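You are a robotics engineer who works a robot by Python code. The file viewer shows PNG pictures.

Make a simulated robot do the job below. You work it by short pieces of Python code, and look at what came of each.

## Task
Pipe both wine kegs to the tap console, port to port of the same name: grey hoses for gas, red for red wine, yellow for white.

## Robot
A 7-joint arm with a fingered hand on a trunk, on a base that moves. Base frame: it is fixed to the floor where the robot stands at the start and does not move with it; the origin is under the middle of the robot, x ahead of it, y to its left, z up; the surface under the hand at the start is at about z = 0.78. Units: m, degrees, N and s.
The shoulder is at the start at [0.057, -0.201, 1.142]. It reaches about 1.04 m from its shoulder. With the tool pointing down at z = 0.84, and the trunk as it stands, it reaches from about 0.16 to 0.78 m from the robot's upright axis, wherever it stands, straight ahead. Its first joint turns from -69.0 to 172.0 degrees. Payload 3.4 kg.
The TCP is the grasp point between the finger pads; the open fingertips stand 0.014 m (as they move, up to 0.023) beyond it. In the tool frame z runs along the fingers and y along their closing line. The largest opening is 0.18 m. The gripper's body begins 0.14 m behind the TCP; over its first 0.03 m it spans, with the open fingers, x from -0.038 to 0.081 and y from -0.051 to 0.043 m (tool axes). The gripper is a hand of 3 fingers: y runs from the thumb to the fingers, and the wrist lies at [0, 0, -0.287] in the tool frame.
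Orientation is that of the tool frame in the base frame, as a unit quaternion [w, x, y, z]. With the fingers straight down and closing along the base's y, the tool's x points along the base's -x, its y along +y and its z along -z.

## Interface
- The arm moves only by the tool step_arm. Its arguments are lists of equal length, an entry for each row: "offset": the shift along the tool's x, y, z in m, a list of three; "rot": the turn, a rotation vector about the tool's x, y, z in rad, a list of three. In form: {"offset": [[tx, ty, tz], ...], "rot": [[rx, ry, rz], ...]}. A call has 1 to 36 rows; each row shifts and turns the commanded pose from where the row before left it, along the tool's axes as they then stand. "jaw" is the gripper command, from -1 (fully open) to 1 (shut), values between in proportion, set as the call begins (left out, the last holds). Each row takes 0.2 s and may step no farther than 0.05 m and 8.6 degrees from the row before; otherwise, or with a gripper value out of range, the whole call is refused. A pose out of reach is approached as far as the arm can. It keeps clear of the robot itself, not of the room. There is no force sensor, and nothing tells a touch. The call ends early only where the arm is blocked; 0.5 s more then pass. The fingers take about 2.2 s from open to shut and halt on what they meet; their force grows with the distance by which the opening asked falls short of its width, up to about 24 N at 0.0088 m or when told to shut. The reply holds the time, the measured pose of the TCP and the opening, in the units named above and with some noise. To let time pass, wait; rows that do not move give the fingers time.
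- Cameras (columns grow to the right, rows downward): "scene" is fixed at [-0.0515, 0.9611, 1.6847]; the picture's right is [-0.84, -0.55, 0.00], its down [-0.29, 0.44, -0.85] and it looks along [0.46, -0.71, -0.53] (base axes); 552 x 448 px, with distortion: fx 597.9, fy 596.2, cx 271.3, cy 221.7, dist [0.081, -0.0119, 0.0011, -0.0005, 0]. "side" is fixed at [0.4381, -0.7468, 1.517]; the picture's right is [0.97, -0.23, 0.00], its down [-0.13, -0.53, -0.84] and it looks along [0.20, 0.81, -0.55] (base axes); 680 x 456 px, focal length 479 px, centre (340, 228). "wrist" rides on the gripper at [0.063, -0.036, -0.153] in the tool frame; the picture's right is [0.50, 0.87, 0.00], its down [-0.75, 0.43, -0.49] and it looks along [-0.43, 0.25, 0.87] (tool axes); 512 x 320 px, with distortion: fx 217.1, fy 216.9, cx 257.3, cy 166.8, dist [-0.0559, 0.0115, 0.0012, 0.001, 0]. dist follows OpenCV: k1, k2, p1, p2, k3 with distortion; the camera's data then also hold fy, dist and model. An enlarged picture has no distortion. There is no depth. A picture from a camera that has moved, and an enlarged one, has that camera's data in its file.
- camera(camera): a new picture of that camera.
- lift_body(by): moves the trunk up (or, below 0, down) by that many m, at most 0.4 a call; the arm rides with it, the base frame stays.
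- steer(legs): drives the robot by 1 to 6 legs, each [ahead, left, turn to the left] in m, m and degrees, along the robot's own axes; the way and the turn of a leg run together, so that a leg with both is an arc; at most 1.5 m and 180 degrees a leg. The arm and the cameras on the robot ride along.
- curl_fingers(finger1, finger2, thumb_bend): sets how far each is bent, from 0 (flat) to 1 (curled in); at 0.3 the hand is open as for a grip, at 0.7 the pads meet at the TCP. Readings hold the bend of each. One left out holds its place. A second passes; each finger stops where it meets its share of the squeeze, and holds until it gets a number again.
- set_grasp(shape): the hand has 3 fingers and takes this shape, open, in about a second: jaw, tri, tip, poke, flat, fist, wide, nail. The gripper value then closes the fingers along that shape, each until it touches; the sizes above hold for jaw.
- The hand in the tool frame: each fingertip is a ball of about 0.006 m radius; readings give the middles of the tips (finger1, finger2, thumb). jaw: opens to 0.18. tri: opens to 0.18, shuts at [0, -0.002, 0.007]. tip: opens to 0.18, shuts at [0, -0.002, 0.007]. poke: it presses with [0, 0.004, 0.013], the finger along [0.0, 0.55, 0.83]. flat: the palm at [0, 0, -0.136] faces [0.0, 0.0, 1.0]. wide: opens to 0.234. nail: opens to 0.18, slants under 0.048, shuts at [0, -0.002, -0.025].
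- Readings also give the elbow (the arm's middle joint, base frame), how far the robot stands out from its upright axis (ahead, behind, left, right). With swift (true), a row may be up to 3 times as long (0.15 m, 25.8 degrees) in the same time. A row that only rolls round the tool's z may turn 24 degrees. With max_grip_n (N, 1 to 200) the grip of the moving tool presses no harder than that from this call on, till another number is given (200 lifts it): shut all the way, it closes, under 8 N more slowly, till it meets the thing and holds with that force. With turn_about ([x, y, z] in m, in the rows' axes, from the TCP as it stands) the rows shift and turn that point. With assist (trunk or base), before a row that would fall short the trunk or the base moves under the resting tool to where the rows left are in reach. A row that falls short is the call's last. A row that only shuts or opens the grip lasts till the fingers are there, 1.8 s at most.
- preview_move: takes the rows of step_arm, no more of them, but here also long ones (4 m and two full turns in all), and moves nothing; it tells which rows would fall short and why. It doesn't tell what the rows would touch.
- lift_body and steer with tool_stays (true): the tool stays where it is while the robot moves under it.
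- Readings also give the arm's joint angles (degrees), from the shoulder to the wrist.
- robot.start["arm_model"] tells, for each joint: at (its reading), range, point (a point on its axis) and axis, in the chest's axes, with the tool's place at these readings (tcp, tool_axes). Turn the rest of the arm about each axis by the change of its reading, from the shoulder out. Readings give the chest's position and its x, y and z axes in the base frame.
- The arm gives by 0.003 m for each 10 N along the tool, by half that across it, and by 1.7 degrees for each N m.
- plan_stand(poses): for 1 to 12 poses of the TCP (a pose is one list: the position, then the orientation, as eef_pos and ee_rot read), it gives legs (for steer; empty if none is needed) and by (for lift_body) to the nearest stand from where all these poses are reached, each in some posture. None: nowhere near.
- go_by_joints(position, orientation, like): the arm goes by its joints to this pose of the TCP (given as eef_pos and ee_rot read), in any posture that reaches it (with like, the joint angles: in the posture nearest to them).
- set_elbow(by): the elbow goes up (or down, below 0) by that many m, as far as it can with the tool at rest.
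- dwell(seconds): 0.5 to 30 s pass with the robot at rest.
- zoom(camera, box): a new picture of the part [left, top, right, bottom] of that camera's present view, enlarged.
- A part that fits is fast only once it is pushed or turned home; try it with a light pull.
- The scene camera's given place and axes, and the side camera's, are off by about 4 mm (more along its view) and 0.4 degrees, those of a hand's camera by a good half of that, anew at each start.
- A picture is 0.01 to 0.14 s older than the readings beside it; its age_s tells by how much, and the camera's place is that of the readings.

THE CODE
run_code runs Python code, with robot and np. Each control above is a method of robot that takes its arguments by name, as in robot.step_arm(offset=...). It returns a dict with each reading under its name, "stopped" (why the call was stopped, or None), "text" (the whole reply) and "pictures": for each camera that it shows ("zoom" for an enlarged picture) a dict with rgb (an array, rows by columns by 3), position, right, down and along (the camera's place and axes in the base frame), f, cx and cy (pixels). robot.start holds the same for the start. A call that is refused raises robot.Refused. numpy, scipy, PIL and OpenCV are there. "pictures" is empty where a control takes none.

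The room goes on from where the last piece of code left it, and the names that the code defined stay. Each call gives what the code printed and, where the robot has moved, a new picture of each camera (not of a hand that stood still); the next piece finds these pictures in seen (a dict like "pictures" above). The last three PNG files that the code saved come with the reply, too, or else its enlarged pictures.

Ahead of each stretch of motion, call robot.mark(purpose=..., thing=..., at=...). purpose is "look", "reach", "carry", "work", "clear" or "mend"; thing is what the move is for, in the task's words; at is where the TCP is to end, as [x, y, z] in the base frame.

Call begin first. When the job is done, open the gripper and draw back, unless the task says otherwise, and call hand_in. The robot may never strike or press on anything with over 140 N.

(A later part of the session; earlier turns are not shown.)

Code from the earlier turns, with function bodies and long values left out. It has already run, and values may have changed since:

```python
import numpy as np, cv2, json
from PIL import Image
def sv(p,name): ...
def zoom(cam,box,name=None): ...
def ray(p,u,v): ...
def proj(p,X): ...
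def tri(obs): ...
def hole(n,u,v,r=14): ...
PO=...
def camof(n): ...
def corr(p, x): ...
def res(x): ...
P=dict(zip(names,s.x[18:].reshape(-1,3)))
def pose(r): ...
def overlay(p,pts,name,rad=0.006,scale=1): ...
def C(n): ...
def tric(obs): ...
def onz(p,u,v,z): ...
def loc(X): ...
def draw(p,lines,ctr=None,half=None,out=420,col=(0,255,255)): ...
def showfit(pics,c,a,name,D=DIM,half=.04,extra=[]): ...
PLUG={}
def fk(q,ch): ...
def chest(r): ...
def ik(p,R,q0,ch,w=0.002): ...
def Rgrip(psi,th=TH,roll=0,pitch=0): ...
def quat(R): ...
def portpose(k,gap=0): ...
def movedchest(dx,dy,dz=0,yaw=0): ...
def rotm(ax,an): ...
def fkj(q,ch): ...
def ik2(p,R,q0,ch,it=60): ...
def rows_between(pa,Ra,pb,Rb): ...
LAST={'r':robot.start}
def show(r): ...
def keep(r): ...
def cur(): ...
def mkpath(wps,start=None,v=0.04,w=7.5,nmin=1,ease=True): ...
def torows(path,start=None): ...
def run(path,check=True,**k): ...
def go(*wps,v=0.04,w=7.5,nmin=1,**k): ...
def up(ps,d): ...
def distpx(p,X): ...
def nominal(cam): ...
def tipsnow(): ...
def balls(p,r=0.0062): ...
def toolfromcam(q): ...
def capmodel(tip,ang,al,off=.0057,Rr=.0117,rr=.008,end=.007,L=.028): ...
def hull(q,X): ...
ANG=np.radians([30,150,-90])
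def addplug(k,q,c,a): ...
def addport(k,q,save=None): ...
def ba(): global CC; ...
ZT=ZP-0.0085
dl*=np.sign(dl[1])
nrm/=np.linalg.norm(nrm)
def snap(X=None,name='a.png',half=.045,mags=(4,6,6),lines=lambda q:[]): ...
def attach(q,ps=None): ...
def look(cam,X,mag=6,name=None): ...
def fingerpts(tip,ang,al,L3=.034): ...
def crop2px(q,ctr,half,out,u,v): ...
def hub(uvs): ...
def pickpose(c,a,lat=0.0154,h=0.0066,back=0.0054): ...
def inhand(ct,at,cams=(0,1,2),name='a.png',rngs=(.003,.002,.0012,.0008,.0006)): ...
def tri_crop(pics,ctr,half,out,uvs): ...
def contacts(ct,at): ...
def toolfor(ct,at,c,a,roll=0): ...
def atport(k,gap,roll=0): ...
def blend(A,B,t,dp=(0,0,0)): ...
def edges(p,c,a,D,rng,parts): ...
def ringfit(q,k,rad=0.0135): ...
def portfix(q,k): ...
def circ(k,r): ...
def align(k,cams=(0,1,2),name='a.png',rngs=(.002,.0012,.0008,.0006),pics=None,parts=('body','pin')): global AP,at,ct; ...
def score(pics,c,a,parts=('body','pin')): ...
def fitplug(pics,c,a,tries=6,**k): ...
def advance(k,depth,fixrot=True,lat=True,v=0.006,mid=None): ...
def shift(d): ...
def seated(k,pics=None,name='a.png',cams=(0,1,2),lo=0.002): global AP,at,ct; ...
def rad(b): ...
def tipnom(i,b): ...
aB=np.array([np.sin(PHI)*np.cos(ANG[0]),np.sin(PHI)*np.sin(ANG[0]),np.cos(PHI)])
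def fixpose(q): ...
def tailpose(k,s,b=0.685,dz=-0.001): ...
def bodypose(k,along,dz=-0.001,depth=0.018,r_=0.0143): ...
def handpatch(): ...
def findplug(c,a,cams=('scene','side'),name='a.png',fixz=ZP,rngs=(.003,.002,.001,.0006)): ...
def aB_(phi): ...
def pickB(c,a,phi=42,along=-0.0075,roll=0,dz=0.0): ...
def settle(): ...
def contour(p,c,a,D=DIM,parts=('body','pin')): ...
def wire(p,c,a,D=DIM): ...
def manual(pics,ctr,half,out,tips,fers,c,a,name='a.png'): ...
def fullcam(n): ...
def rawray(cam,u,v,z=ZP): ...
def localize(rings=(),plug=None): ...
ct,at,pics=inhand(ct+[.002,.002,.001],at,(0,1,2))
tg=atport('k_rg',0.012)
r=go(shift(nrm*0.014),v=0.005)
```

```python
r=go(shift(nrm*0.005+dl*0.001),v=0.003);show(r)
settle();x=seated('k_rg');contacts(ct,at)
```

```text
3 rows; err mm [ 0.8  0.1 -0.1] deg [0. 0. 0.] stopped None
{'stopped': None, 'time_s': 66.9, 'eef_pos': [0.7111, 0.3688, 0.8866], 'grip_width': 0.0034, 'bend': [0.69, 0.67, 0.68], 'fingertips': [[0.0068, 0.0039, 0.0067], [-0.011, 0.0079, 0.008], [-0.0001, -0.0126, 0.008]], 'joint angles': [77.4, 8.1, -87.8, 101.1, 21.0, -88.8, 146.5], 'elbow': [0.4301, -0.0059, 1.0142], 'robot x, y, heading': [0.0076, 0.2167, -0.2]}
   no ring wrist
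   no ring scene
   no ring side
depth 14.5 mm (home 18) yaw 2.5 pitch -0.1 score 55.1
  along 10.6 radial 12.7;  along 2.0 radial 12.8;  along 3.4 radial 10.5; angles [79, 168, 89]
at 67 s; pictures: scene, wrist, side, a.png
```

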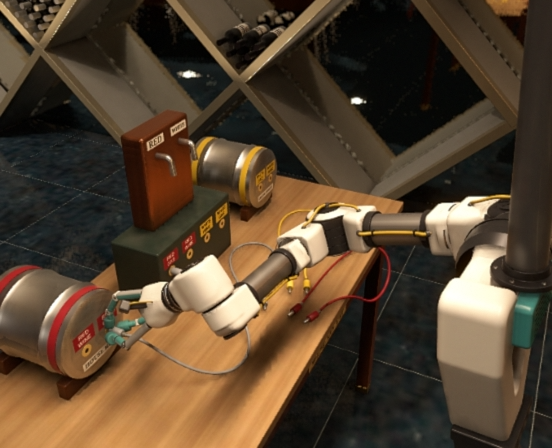

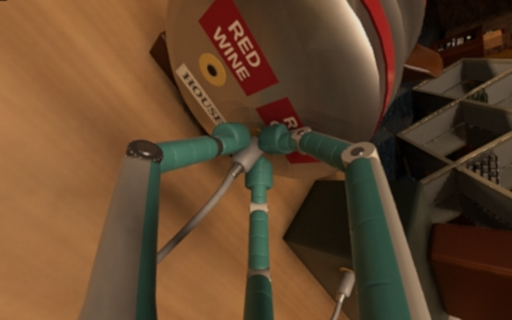

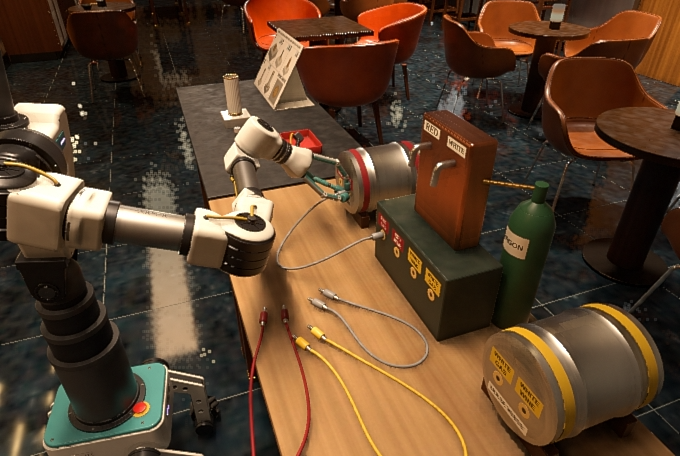

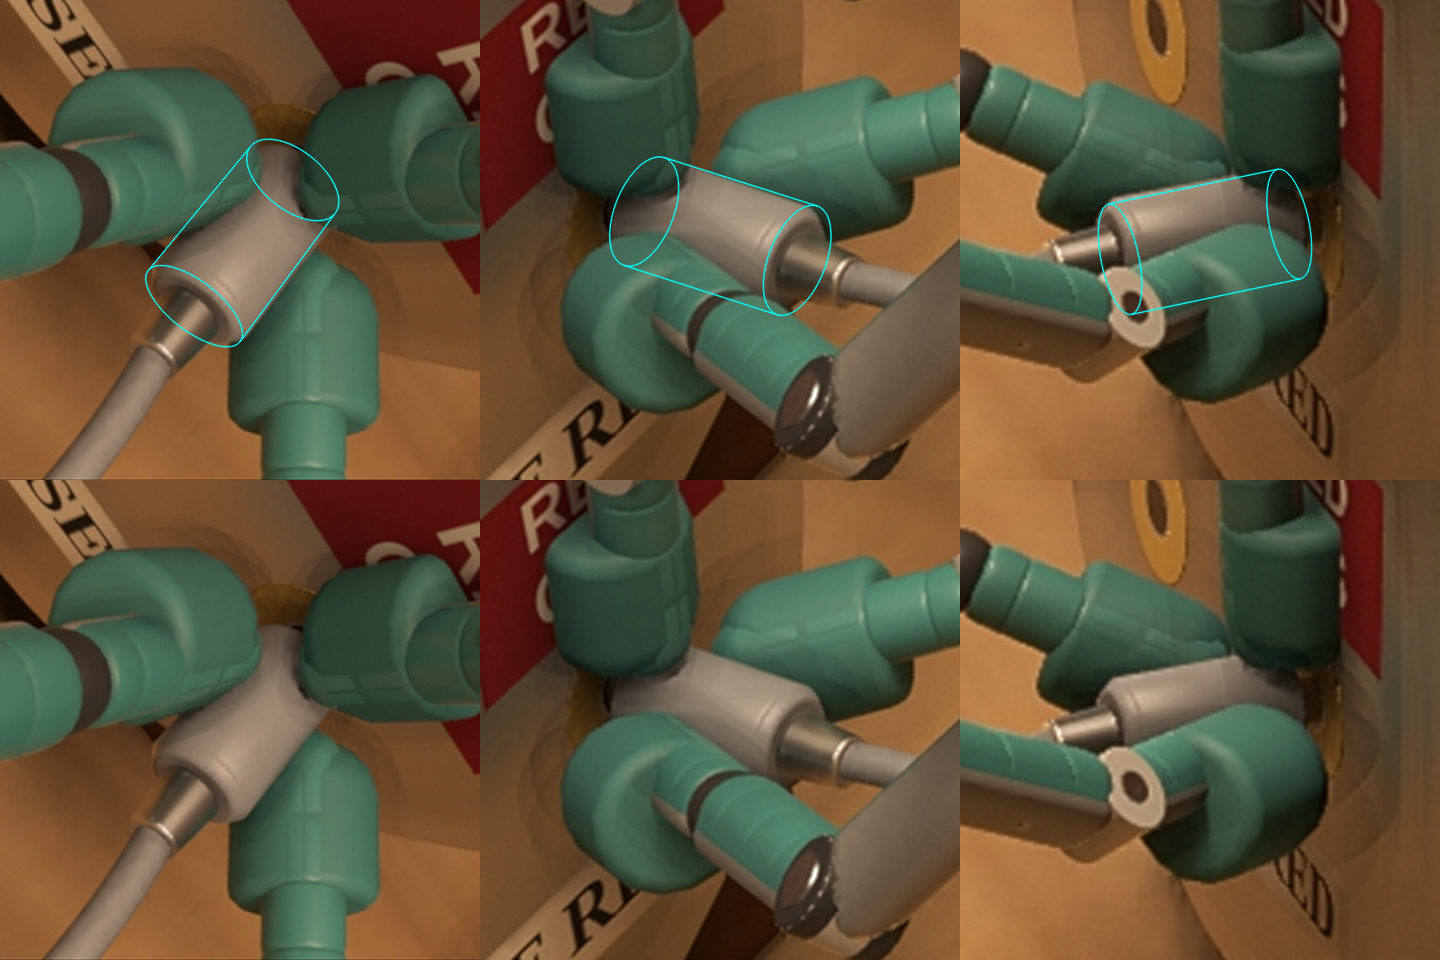

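```python
MIDT=np.array([-0.0042,-0.0016,0.0076])   # between finger2 and thumb when shut on the tail
def tailpose(k,s,dz=-0.0007,roll=0): return toolfor(MIDT,aB,P[k]-nrm*s+[0,0,dz],nrm,np.radians(roll))
NB={'k_rg':['k_rw'],'k_rw':['k_rg'],'k_wg':['k_ww'],'k_ww':['k_wg'],'c_rw':['c_ww','c_rg'],'c_ww':['c_rw','c_wg'],'c_wg':['c_ww','c_rw']}
k='k_rg'
robot.mark(purpose='work',thing='press grey plug home in red keg RED GAS',at=list(map(float,tailpose(k,.032)[0])))
r=keep(robot.curl_fingers(finger2=0.64,thumb_bend=0.64));show(r)
localize(NB[k])
s0=0.0182-x[0]+0.0276+0.009
r=go(up(shift(-nrm*.01),.002),up(tailpose(k,s0),.001),v=0.007);show(r)
r=keep(robot.curl_fingers(finger1=0.648,finger2=0.70,thumb_bend=0.70));show(r)
localize(NB[k]);x=seated(k);contacts(ct,at)
```

```text
{'stopped': None, 'time_s': 68.3, 'eef_pos': [0.7125, 0.3695, 0.8866], 'grip_width': 0.011, 'bend': [0.7, 0.64, 0.64], 'fingertips': [[0.0068, 0.003, 0.0056], [-0.0142, 0.0097, 0.0084], [0.0, -0.0221, 0.0084]], 'joint angles': [77.4, 8.2, -87.9, 101.1, 20.7, -88.6, 146.6], 'elbow': [0.4301, -0.0059, 1.0142], 'robot x, y, heading': [0.0076, 0.2167, -0.2]}
localize 1 obs; shift mm [-0.4  0.3 -0.3] deg [-0.01  0.    0.02] cost 0.2
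6 rows; err mm [ 4.7 -1.9  1. ] deg [ 0.14 -0.35 -0.54] stopped None
{'stopped': None, 'time_s': 70.1, 'eef_pos': [0.6892, 0.3652, 0.8852], 'grip_width': 0.0115, 'bend': [0.69, 0.64, 0.64], 'fingertips': [[0.0085, 0.0056, 0.0083], [-0.0173, 0.0103, 0.0069], [0.0008, -0.0202, 0.008]], 'joint angles': [76.4, 9.4, -88.4, 105.8, 19.3, -91.2, 146.2], 'elbow': [0.4275, -0.0136, 1.0074], 'robot x, y, heading': [0.0077, 0.2167, -0.2]}
{'stopped': None, 'time_s': 71.4, 'eef_pos': [0.6867, 0.3654, 0.8839], 'grip_width': 0.0083, 'bend': [0.64, 0.68, 0.7], 'fingertips': [[0.0166, 0.0103, 0.0079], [-0.0081, 0.0064, 0.0087], [0.0001, -0.0074, 0.0075]], 'joint angles': [76.3, 9.3, -88.4, 105.9, 19.4, -91.3, 146.2], 'elbow': [0.4242, -0.017, 1.0052], 'robot x, y, heading': [0.0075, 0.2167, -0.2]}
localize 1 obs; shift mm [-0.   0.6  0.1] deg [ 0.01 -0.    0.01] cost 0.3
   no ring wrist
   no ring scene
    side ring shift mm [ 0.26 -0.74] scale 0.955 n 38
depth 17.4 mm (home 18) yaw 2.6 pitch 1.7 score 60.8
  along -7.5 radial 18.9;  along -22.8 radial 7.6;  along -22.7 radial 8.7; angles [86, 162, 76]
at 71 s; pictures: scene, wrist, side, a.png
```

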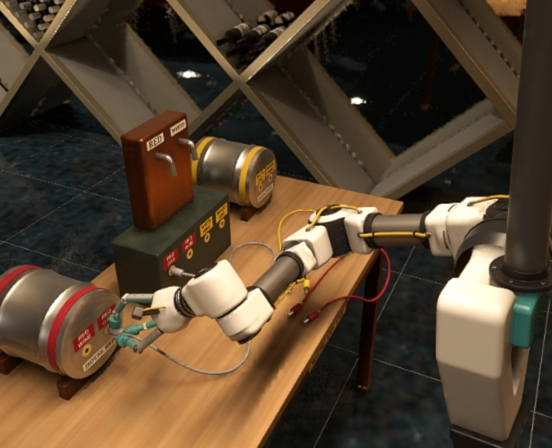

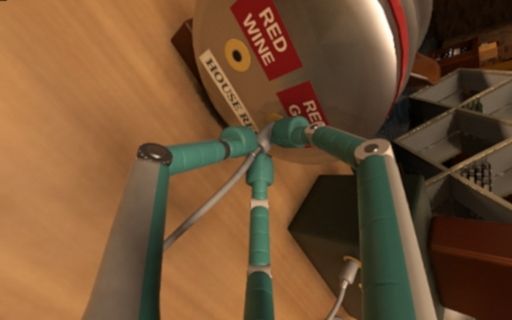

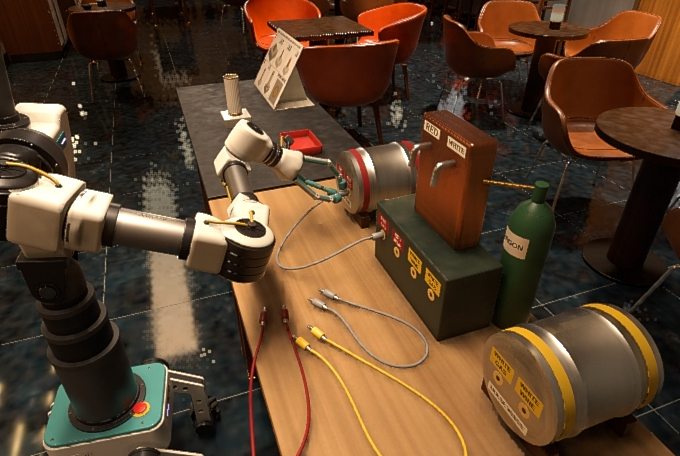

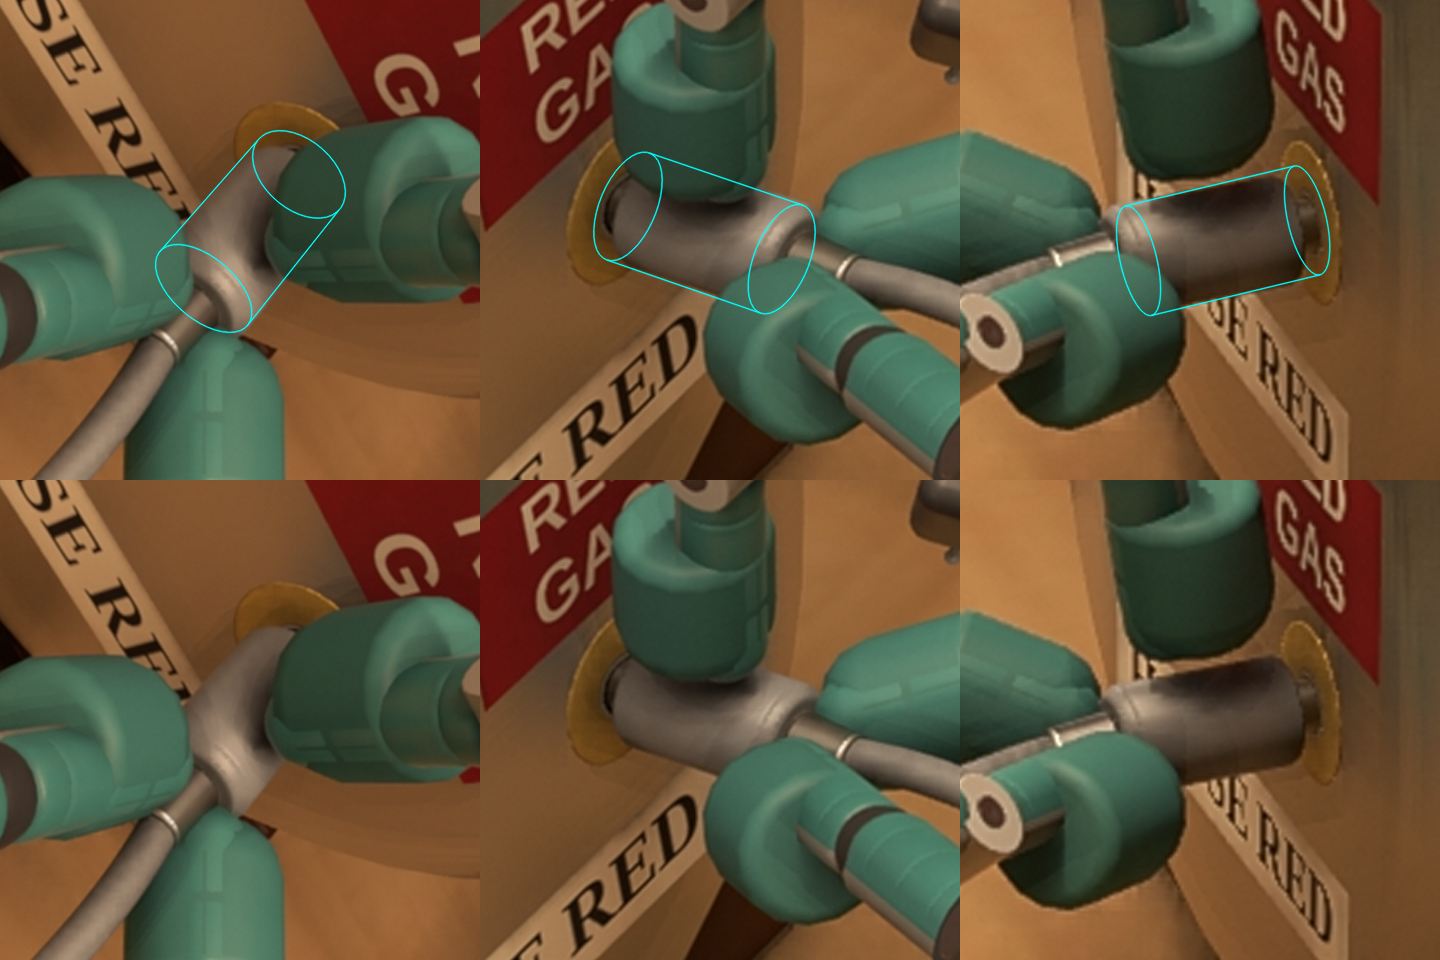

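```python
r=go(shift(nrm*0.0095+[0,0,-.001]),v=0.003);show(r)
localize(NB[k]);x=seated(k,lo=.013);contacts(ct,at)
```

```text
5 rows; err mm [-4.7 -0.7 -0.7] deg [-0.02  0.24  0.11] stopped None
{'stopped': None, 'time_s': 73.0, 'eef_pos': [0.6914, 0.3674, 0.8821], 'grip_width': 0.0095, 'bend': [0.64, 0.69, 0.7], 'fingertips': [[0.0166, 0.0103, 0.0079], [-0.0089, 0.0064, 0.0068], [0.0007, -0.0079, 0.008]], 'joint angles': [77.2, 9.2, -88.9, 104.8, 20.4, -90.2, 146.3], 'elbow': [0.4292, -0.0147, 1.0109], 'robot x, y, heading': [0.0075, 0.2167, -0.2]}
localize 1 obs; shift mm [-0.2  0.5 -0.1] deg [-0.    0.    0.02] cost 0.2
   no ring wrist
   no ring scene
    side ring shift mm [ 0.48 -1.34] scale 0.92 n 24
depth 16.8 mm (home 18) yaw 0.2 pitch 5.4 score 60.3
  along -0.9 radial 18.1;  along -18.8 radial 9.6;  along -17.1 radial 8.1; angles [77, 153, 76]
at 73 s; pictures: scene, wrist, side, a.png
```

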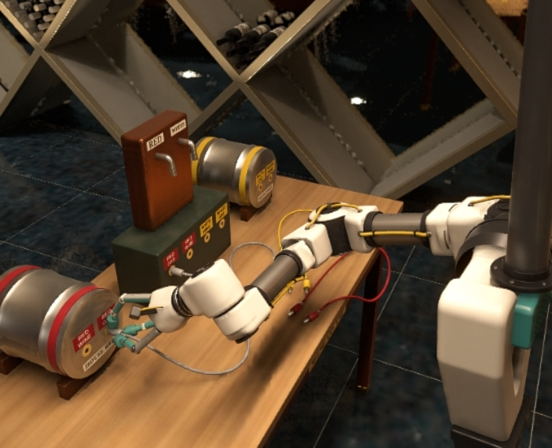

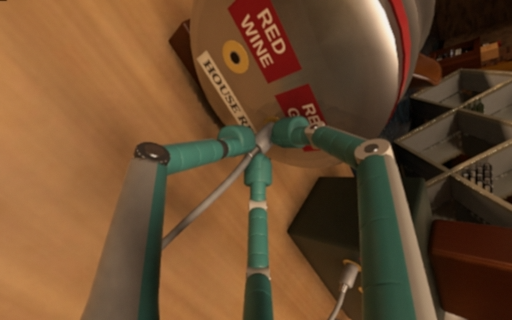

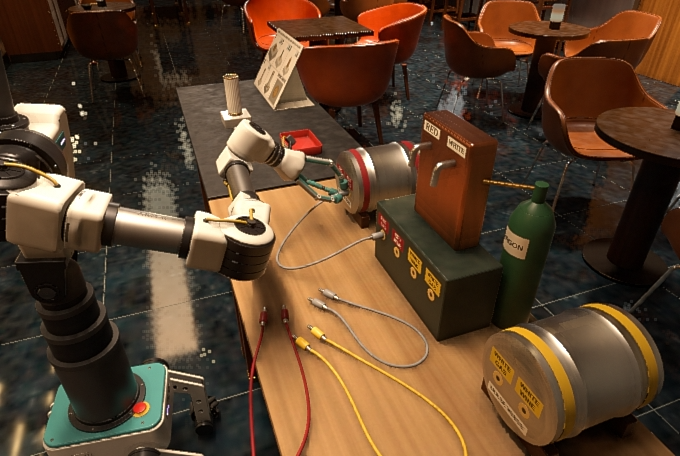

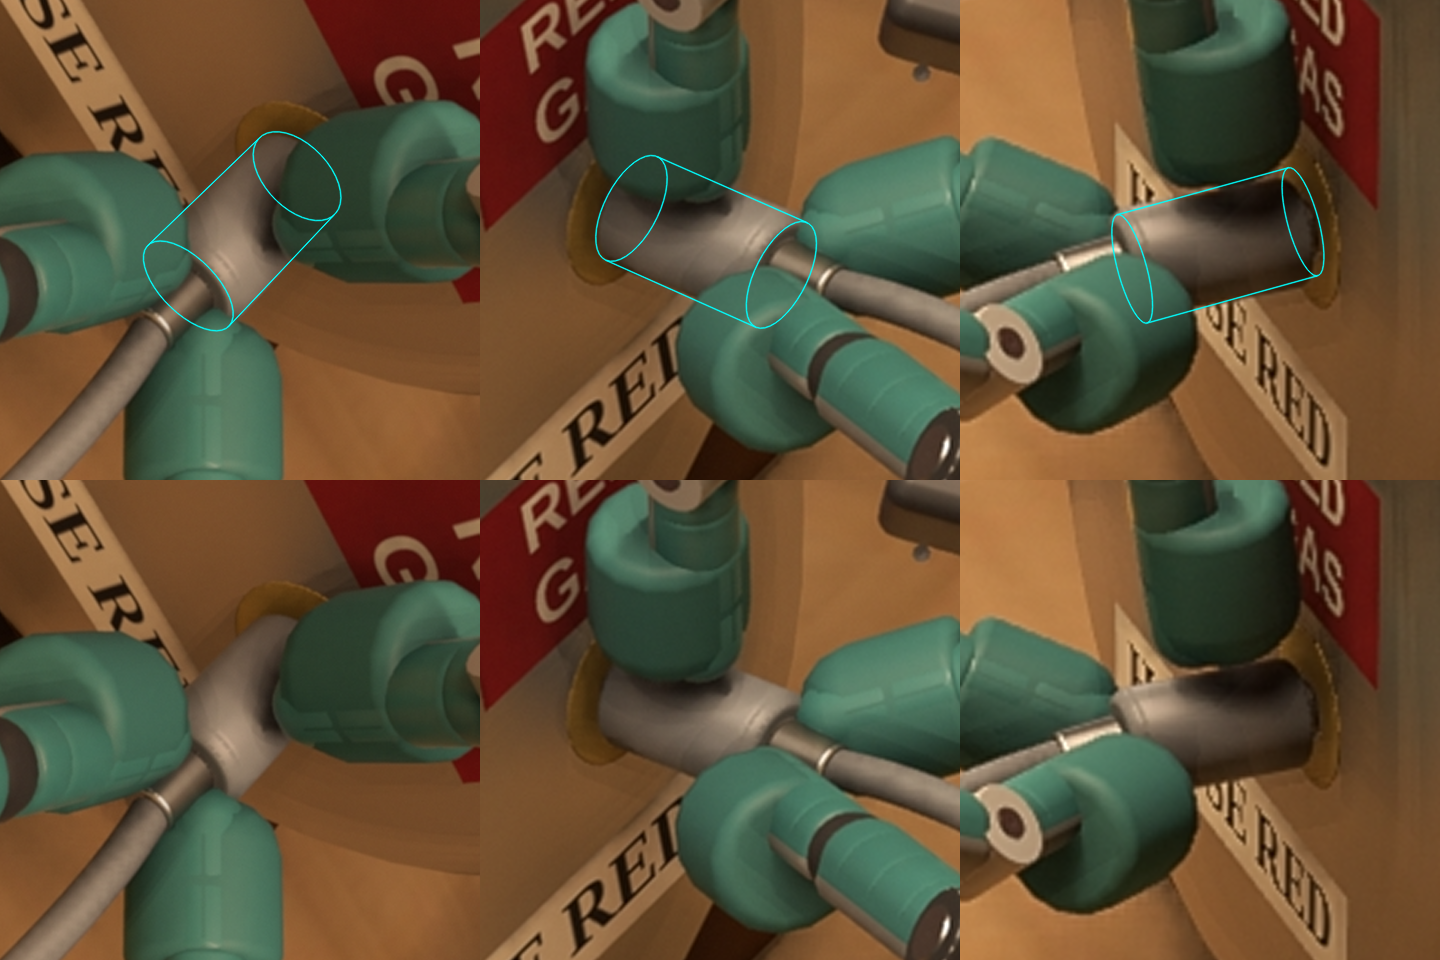

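```python
_portfix=portfix
def portfix(q,k):
    if q['cam']=='wrist': return q if LOCAL['ok'] else _portfix(q,k)
    for n,u,v in PO[k]:
        if camof(n)==q['cam']:
            q0=C(n);pxm=q0['f']/((P[k]-q0['position'])@q0['along']);sh=(np.array([u+.5,v+.5])-proj(q0,P[k]))/pxm
            q=dict(q);q['position']=q['position']-(q['right']*sh[0]+q['down']*sh[1]);return q
LOCAL={'ok':True}
r=go(shift(nrm*0.0005+[0,0,.0018]),shift(nrm*0.002+[0,0,.002]),v=0.002);show(r)
localize(NB[k]);x=seated(k,lo=.014);contacts(ct,at)
```

```text
4 rows; err mm [ 0.4  0.4 -0.9] deg [0.03 0.19 0.09] stopped None
{'stopped': None, 'time_s': 74.1, 'eef_pos': [0.6938, 0.3684, 0.8833], 'grip_width': 0.0086, 'bend': [0.64, 0.68, 0.7], 'fingertips': [[0.0166, 0.0103, 0.0079], [-0.0089, 0.0064, 0.0068], [0.0007, -0.0079, 0.008]], 'joint angles': [77.3, 9.2, -88.7, 104.6, 20.6, -90.1, 146.1], 'elbow': [0.4253, -0.014, 1.0106], 'robot x, y, heading': [0.0076, 0.2167, -0.2]}
localize 1 obs; shift mm [-0.  -0.2 -0. ] deg [-0.  0. -0.] cost 0.0
depth 19.0 mm (home 18) yaw -0.2 pitch 1.1 score 59.0
  along -2.2 radial 17.8;  along -18.8 radial 9.5;  along -17.2 radial 7.7; angles [87, 173, 86]
at 74 s; pictures: scene, wrist, side, a.png
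```

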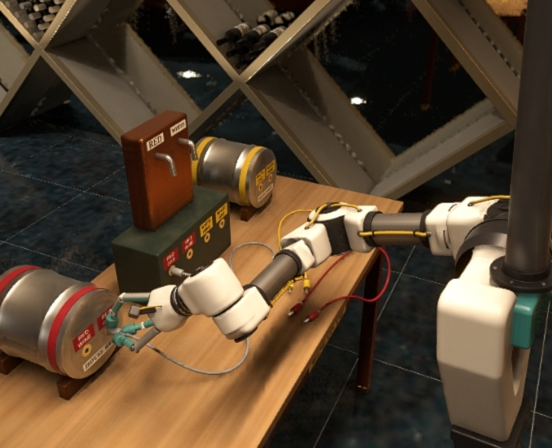

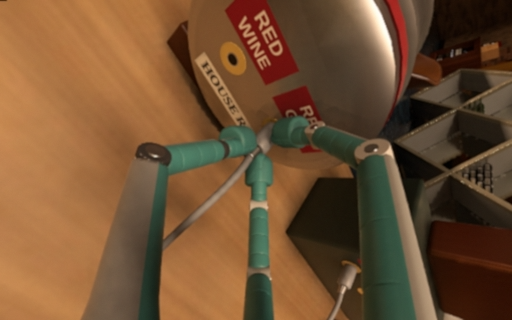

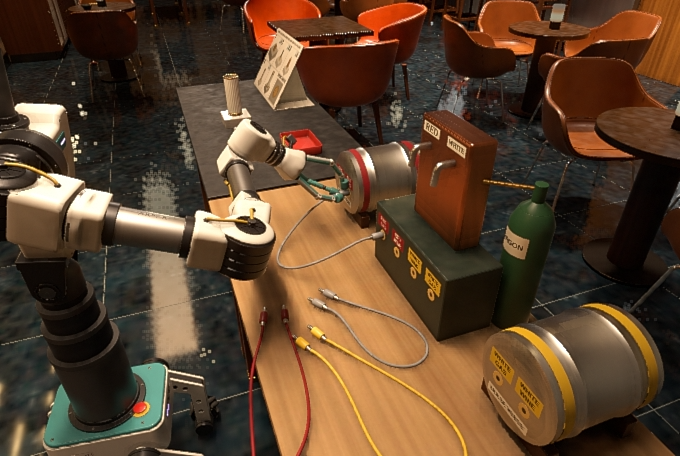

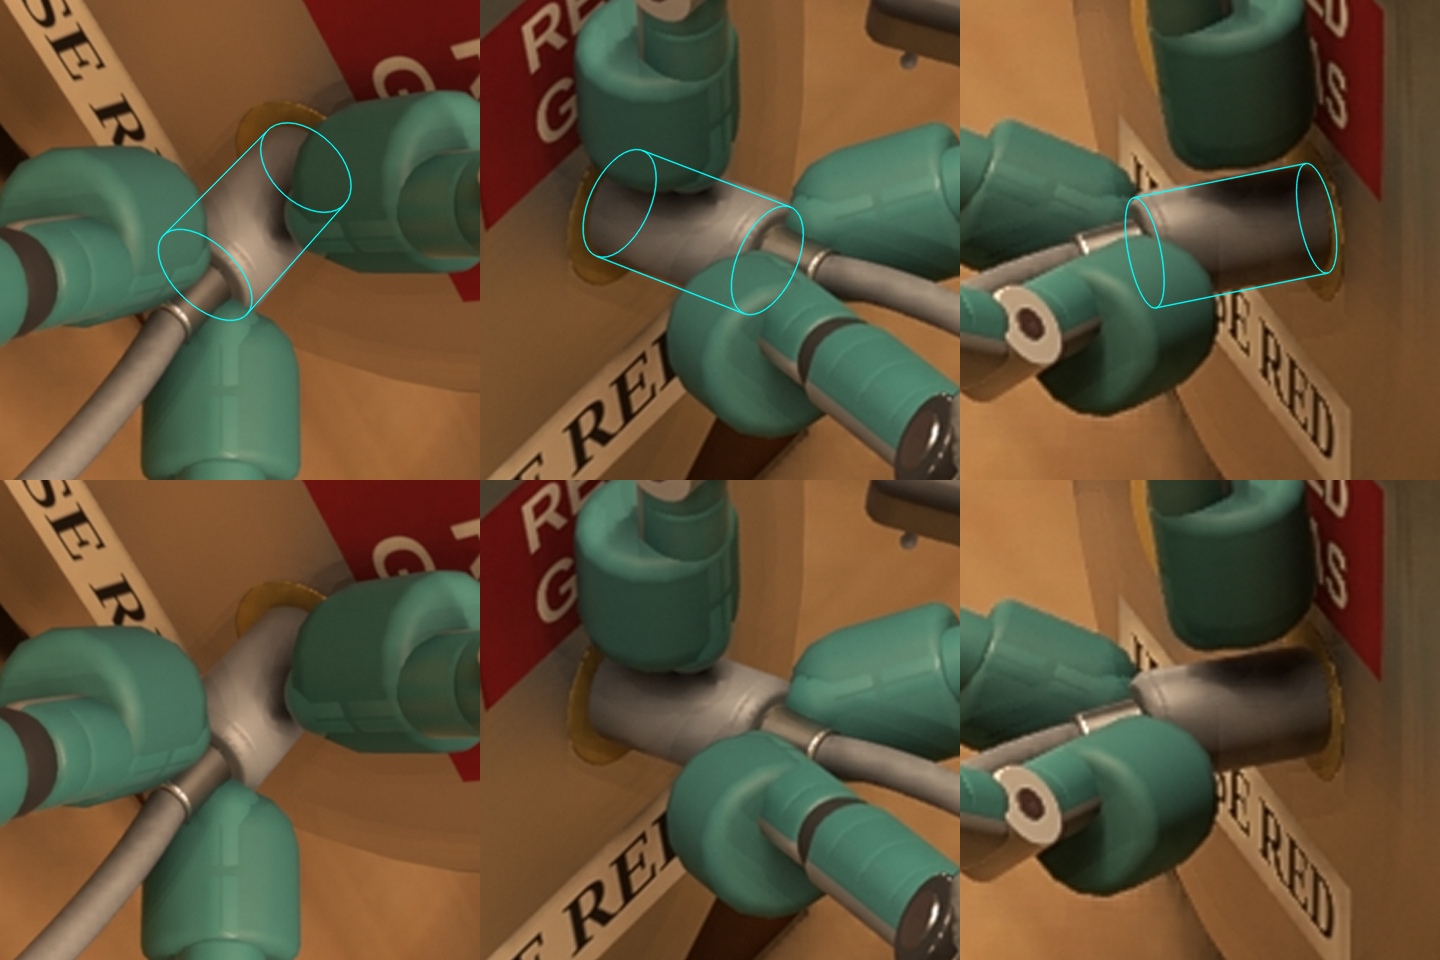

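```python
robot.mark(purpose='work',thing='light pull on grey plug in red keg RED GAS',at=list(map(float,shift(-nrm*.008)[0])))
r=go(shift(-nrm*0.011),v=0.005);show(r)
robot.mark(purpose='clear',thing='grey plug in red keg RED GAS',at=list(map(float,shift(-nrm*.03+[0,0,.04])[0])))
r=keep(robot.curl_fingers(finger1=0.668,finger2=0.635,thumb_bend=0.635));show(r)
localize(NB[k]);x=seated(k,lo=.012)
```

```text
4 rows; err mm [ 8.8 -0.7  0.3] deg [ 0.07 -0.54 -0.32] stopped None
{'stopped': None, 'time_s': 75.1, 'eef_pos': [0.6915, 0.366, 0.8836], 'grip_width': 0.008, 'bend': [0.64, 0.69, 0.7], 'fingertips': [[0.0166, 0.0103, 0.0079], [-0.0067, 0.0068, 0.0085], [-0.0002, -0.0073, 0.0078]], 'joint angles': [76.8, 9.5, -88.7, 105.7, 19.5, -90.9, 146.5], 'elbow': [0.4284, -0.0163, 1.0066], 'robot x, y, heading': [0.0078, 0.2168, -0.2]}
{'stopped': None, 'time_s': 76.5, 'eef_pos': [0.6891, 0.3639, 0.8832], 'grip_width': 0.0181, 'bend': [0.66, 0.63, 0.63], 'fingertips': [[0.0149, 0.0079, 0.0072], [-0.0198, 0.011, 0.0066], [-0.0008, -0.0216, 0.0077]], 'joint angles': [76.7, 9.5, -88.7, 106.1, 19.6, -91.3, 146.5], 'elbow': [0.4261, -0.0177, 1.0058], 'robot x, y, heading': [0.0076, 0.2167, -0.2]}
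localize 1 obs; shift mm [-0.3  0.7 -0.2] deg [-0.01  0.01  0.03] cost 0.4
depth 18.7 mm (home 18) yaw 1.3 pitch -0.1 score 94.2
at 76 s; pictures: scene, wrist, side, a.png
```

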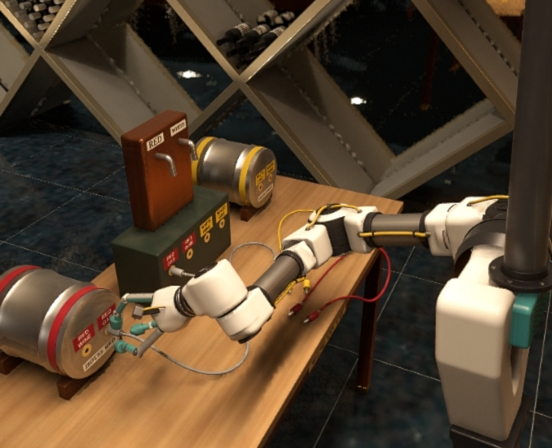

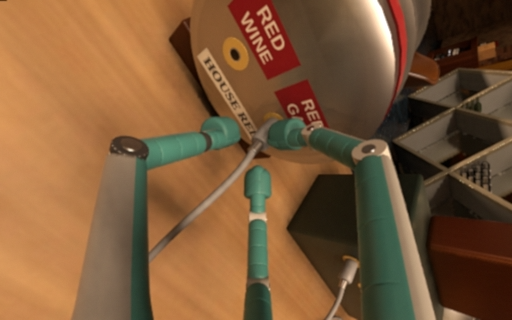

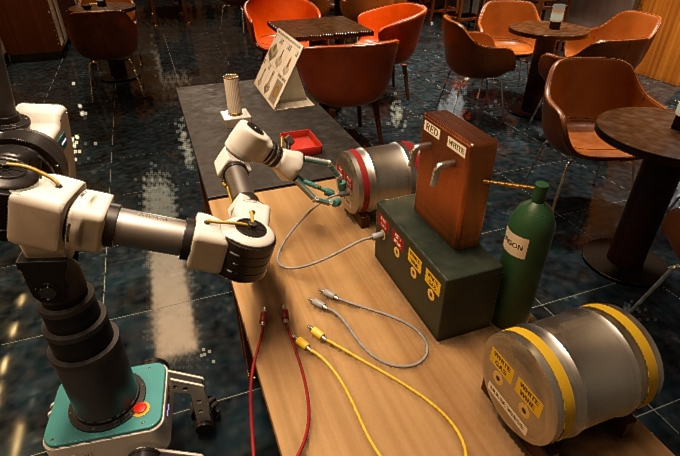

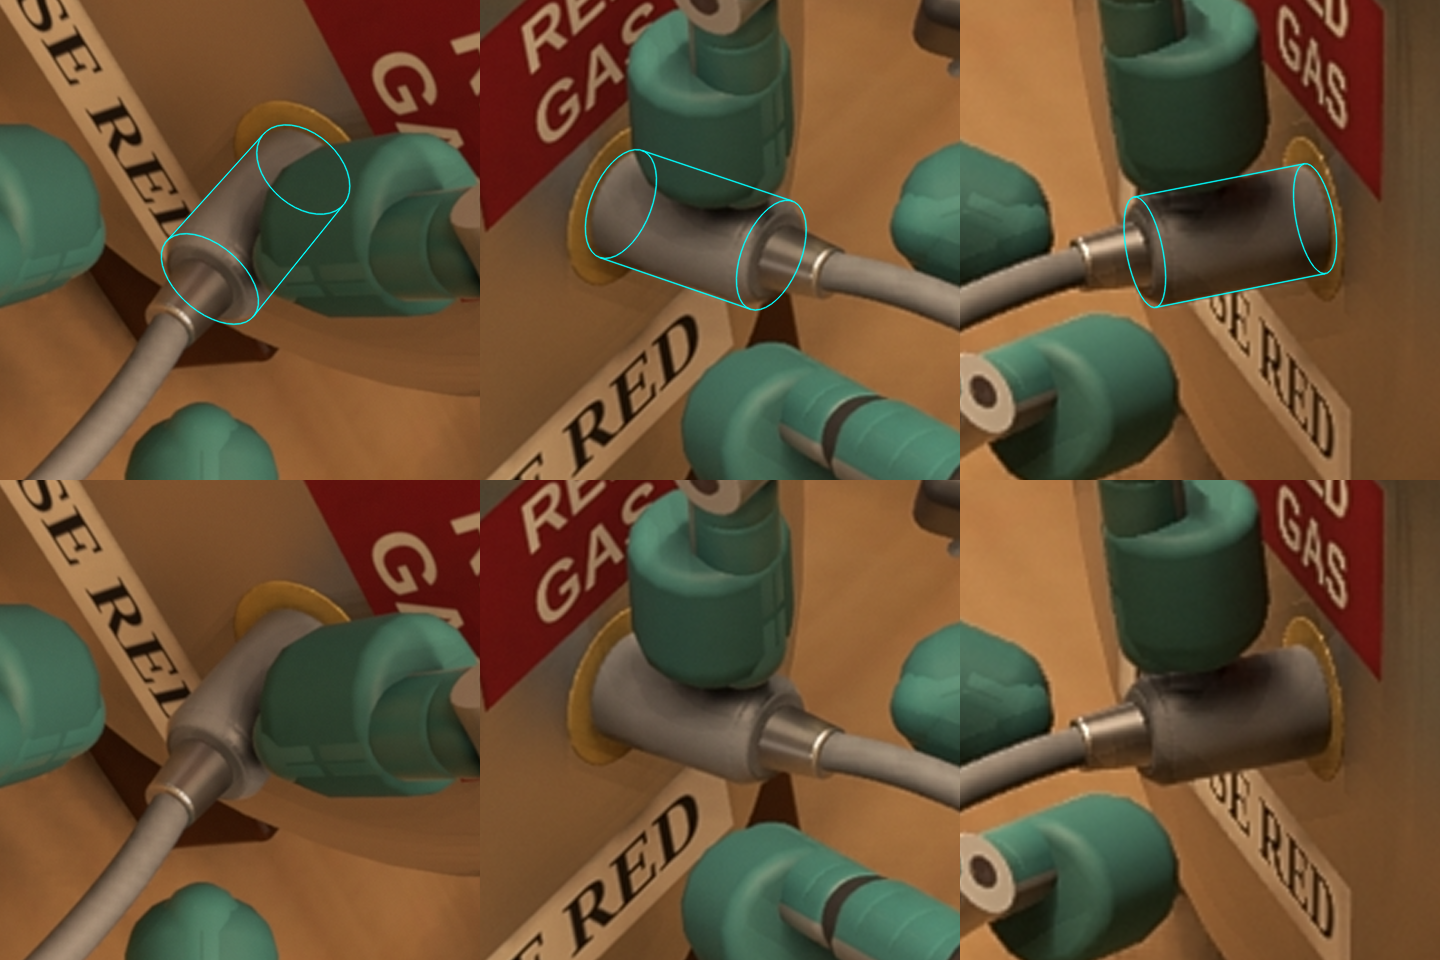

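```python
for k_ in('gB1','gB2'):
    PLUG[k_]=findplug(*PLUG[k_],cams=('side',),name=k_+'.png')
p,R=cur();W=p-R[:,2]*.287
pics=[look('scene',W,3),look('side',W,3.5)]
def sph(q,X,r):
    v=X-q['position'];v/=np.linalg.norm(v);s=np.cross(v,q['down']);s/=np.linalg.norm(s);w=np.cross(s,v)
    return [X+r*(s*np.cos(t)+w*np.sin(t)) for t in np.linspace(0,2*np.pi,40)]
pts=fk(np.array(LAST['r']['joint angles']),chest(LAST['r']))[2]
Image.fromarray(np.hstack([draw(q,[sph(q,W,.06),sph(q,W,.08),[p,W],[W,pts[3]],sph(q,pts[3],.08)],W,.2,700) for q in pics])).save('a.png')
```

```text
plug [0.607  0.0664 0.7897] moved [-0.2 -0.5  0. ] heading 129.9 pitch 0.0 res 0.078 [63]
plug [0.5765 0.0412 0.7897] moved [-0.2 -0.3  0. ] heading 129.5 pitch 0.0 res 0.08 [64]
at 76 s; pictures: gB1.png, gB2.png, a.png
```

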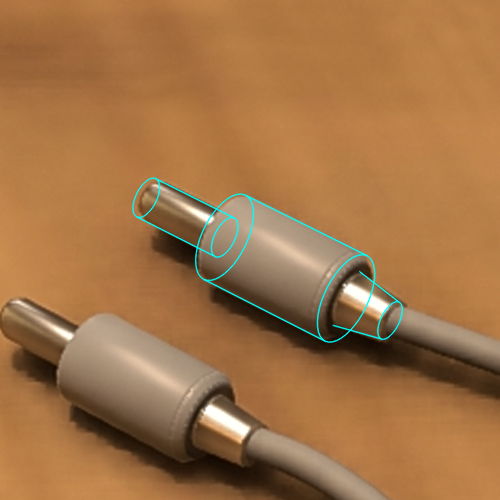

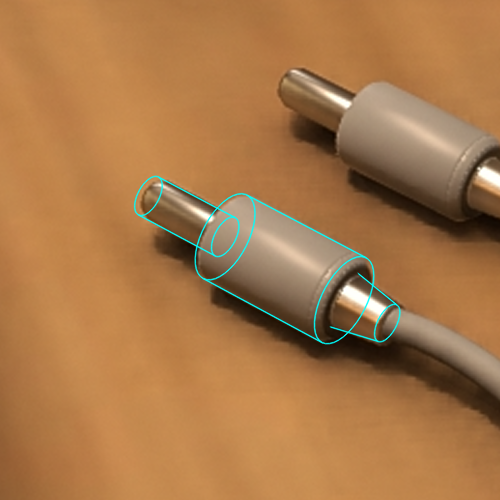

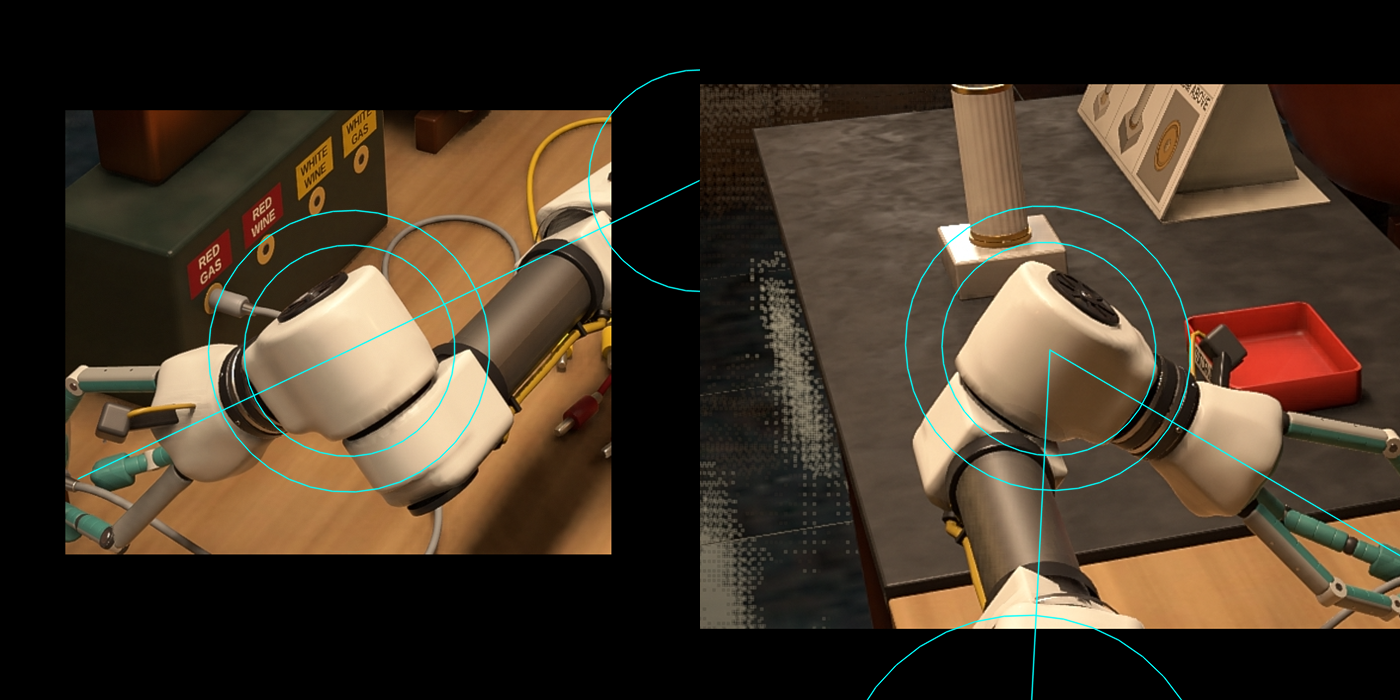

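```python
def boxd(x,lo,hi): return np.linalg.norm(np.maximum(np.maximum(lo-x,x-hi),0))
def obst(X):
    x=loc(X);D={'console':boxd(x,np.array([0,-.16,.7]),np.array([.14,.16,.947])),'tower':boxd(x,np.array([.059,-.09,.9]),np.array([.14,.09,1.183]))}
    for s in(1,-1):
        D['tap%d'%s]=boxd(x,np.array([.012,s*.045-.008,1.08]),np.array([.06,s*.045+.008,1.136]))
        D['keg%d'%s]=np.hypot(max(-x[0],0),max(np.hypot(x[1]-s*.369,x[2]-.895)-.102,0))
    k=min(D,key=D.get);return D[k],k
def body(p,R,q,ch):
    _,_,pts,J=fkj(q,ch);W=p-R[:,2]*.287;ax6=J[3:,5];W5=W-ax6*.066
    S=[('W',W,.062),('W5',W5,.058),('W5b',W5-ax6*.02,.045),('flange',p-R[:,2]*.225,.042),('palm',p-R[:,2]*.165,.048),('cam',p+R@[.066,-.038,-.155],.02),('elbow',pts[3],.095)]
    S+=[('fore',W5+(pts[4]-W5)*t,.045) for t in(.3,.6,.9)]
    for i in range(3):
        e=np.array([np.cos(ANG[i]),np.sin(ANG[i]),0]);S+=[('J1_%d'%i,p+R@(e*.06+[0,0,-.069]),.009),('J2_%d'%i,p+R@(e*.044+[0,0,-.022]),.007)]
    return S
def clear(path,verbose=False):
    q=np.array(LAST['r']['joint angles']);ch=chest(LAST['r']);worst=[];low=9
    for p,R in path:
        q,e,m,pts=ik2(p,R,q,ch,it=12);S=body(p,R,q,ch)
        worst.append(min((round(float(obst(X)[0]-r),3),n,obst(X)[1]) for n,X,r in S));low=min(low,min(X[2]-r for n,X,r in S[:10])-ZT)
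        if verbose: print(p.round(3),q.round(0),worst[-1])
    print('min clearance',min(worst),'at row',worst.index(min(worst)),'of',len(path),'last',worst[-1],'lowest arm part',round(low,3),'q end',q.round(0))
c1,a1=PLUG['gB1'];pk=pickB(c1,a1,phi=50,dz=-0.003);p,R=cur()
w1=(p-nrm*0.02+[0,0,.035],R);hv=up(pk,.025)
path=mkpath([w1,blend(w1,hv,.5,(-.03,0,.05)),blend(w1,hv,.88,(-.015,0,.035)),hv],v=.035,w=7.5)
clear(path+[pk],True)
print(robot.preview_move(**dict(zip(('offset','rot'),torows(path+[pk]))))['text'])
```

```text
[0.68  0.365 0.901] [ 75.   9. -85. 107.  19. -94. 144.] (0.03, 'J2_0', 'keg1')
[0.664 0.361 0.919] [ 75.  11. -83. 112.  20. -96. 141.] (0.046, 'J2_0', 'keg1')
[0.654 0.352 0.919] [ 73.  15. -81. 117.  21. -91. 134.] (0.058, 'J2_0', 'keg1')
[0.644 0.338 0.92 ] [ 73.  21. -80. 122.  24. -86. 128.] (0.069, 'J2_0', 'keg1')
[0.635 0.319 0.92 ] [ 72.  27. -78. 126.  29. -79. 120.] (0.081, 'J2_0', 'keg1')
[0.628 0.298 0.92 ] [ 72.  34. -76. 128.  35. -73. 112.] (0.092, 'J2_0', 'keg1')
[0.621 0.275 0.92 ] [ 73.  40. -74. 130.  43. -66. 102.] (0.105, 'J2_0', 'keg1')
[0.616 0.252 0.92 ] [ 74.  46. -74. 130.  54. -59.  90.] (0.115, 'J2_1', 'console')
[0.612 0.23  0.92 ] [ 77.  50. -73. 128.  66. -55.  76.] (0.113, 'J2_1', 'console')
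[0.609 0.21  0.92 ] [ 79.  53. -73. 125.  79. -53.  60.] (0.112, 'J2_1', 'console')
[0.608 0.192 0.918] [ 81.  54. -72. 120.  92. -55.  45.] (0.11, 'J1_1', 'console')
[0.606 0.174 0.913] [ 81.  54. -70. 115. 102. -60.  30.] (0.103, 'J1_1', 'console')
[0.605 0.156 0.905] [ 81.  53. -69. 109. 109. -66.  18.] (0.097, 'J1_1', 'console')
[0.604 0.138 0.895] [ 81.  51. -68. 103. 113. -72.   7.] (0.091, 'J1_1', 'console')
[0.603 0.119 0.884] [ 81.  49. -68.  96. 116. -79.  -3.] (0.086, 'J1_1', 'console')
[0.603 0.101 0.871] [ 81.  46. -68.  89. 117. -86. -12.] (0.067, 'W', 'tap-1')
[0.605 0.083 0.853] [ 82.  43. -69.  82. 118. -92. -22.] (0.048, 'W', 'tap-1')
[0.609 0.068 0.832] [ 82.  39. -72.  75. 117. -97. -30.] (0.037, 'W', 'tap-1')
[0.611 0.062 0.822] [ 83.  38. -74.  72. 117. -98. -34.] (0.034, 'W5', 'tap-1')
[0.611 0.062 0.797] [ 82.  37. -75.  70. 116. -96. -36.] (0.028, 'W', 'console')
min clearance (0.028, 'W', 'console') at row 19 of 20 last (0.028, 'W', 'console') lowest arm part 0.095 q end [ 82.  37. -75.  70. 116. -96. -36.]
every row is in reach
fingertips at the last pose, as now bent (base frame): [[0.6, 0.075, 0.804], [0.628, 0.071, 0.787], [0.598, 0.047, 0.786]]
at 76 s; pictures: scene, wrist, side
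```

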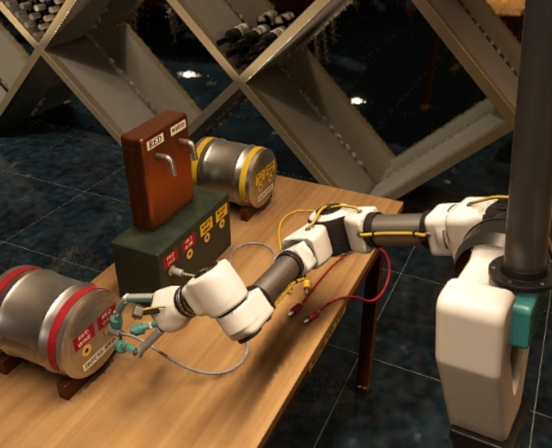

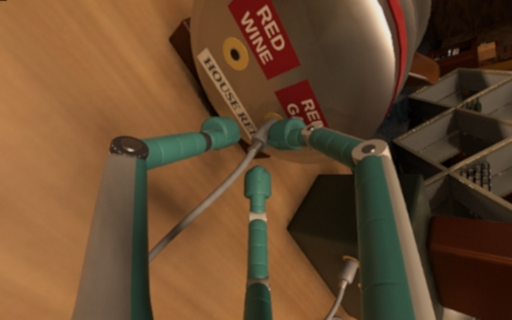

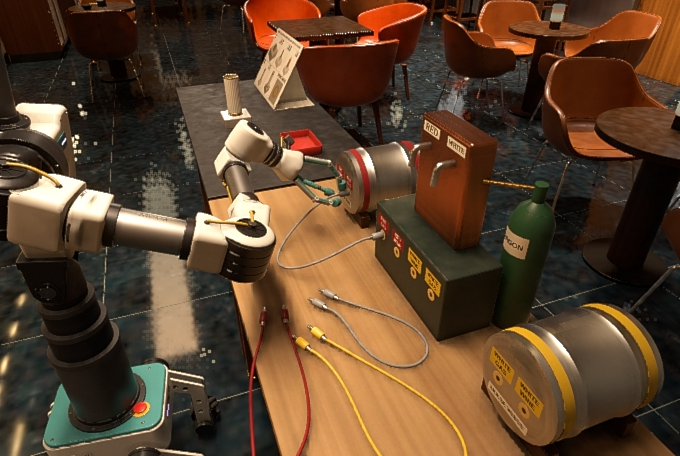

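```python
robot.mark(purpose='reach',thing='second grey gas hose, first plug',at=list(map(float,pk[0])))
r=run(path);show(r)
localize(['c_rg','c_rw'][1:],(c1,a1))
c2,a2=findplug(c1,a1,cams=('wrist',))
```

```text
19 rows; err mm [0.3 0.1 2.8] deg [ 0.17  0.25 -0.04] stopped None
{'stopped': None, 'time_s': 80.8, 'eef_pos': [0.6109, 0.0622, 0.8252], 'grip_width': 0.018, 'bend': [0.66, 0.63, 0.63], 'fingertips': [[0.0149, 0.0079, 0.0072], [-0.0198, 0.011, 0.0066], [-0.0008, -0.0216, 0.0077]], 'joint angles': [85.5, 38.3, -77.8, 72.4, 119.7, -96.2, -34.1], 'elbow': [0.3825, -0.1994, 1.0825], 'robot x, y, heading': [0.0076, 0.2167, -0.2]}
localize 1 obs; shift mm [0.4 0.5 0.3] deg [ 0.01 -0.01 -0.  ] cost 0.3
plug [0.6069 0.0664 0.7897] moved [-0.1 -0.   0. ] heading 130.0 pitch 0.0 res 0.086 [51]
at 81 s; pictures: scene, wrist, side, a.png
```

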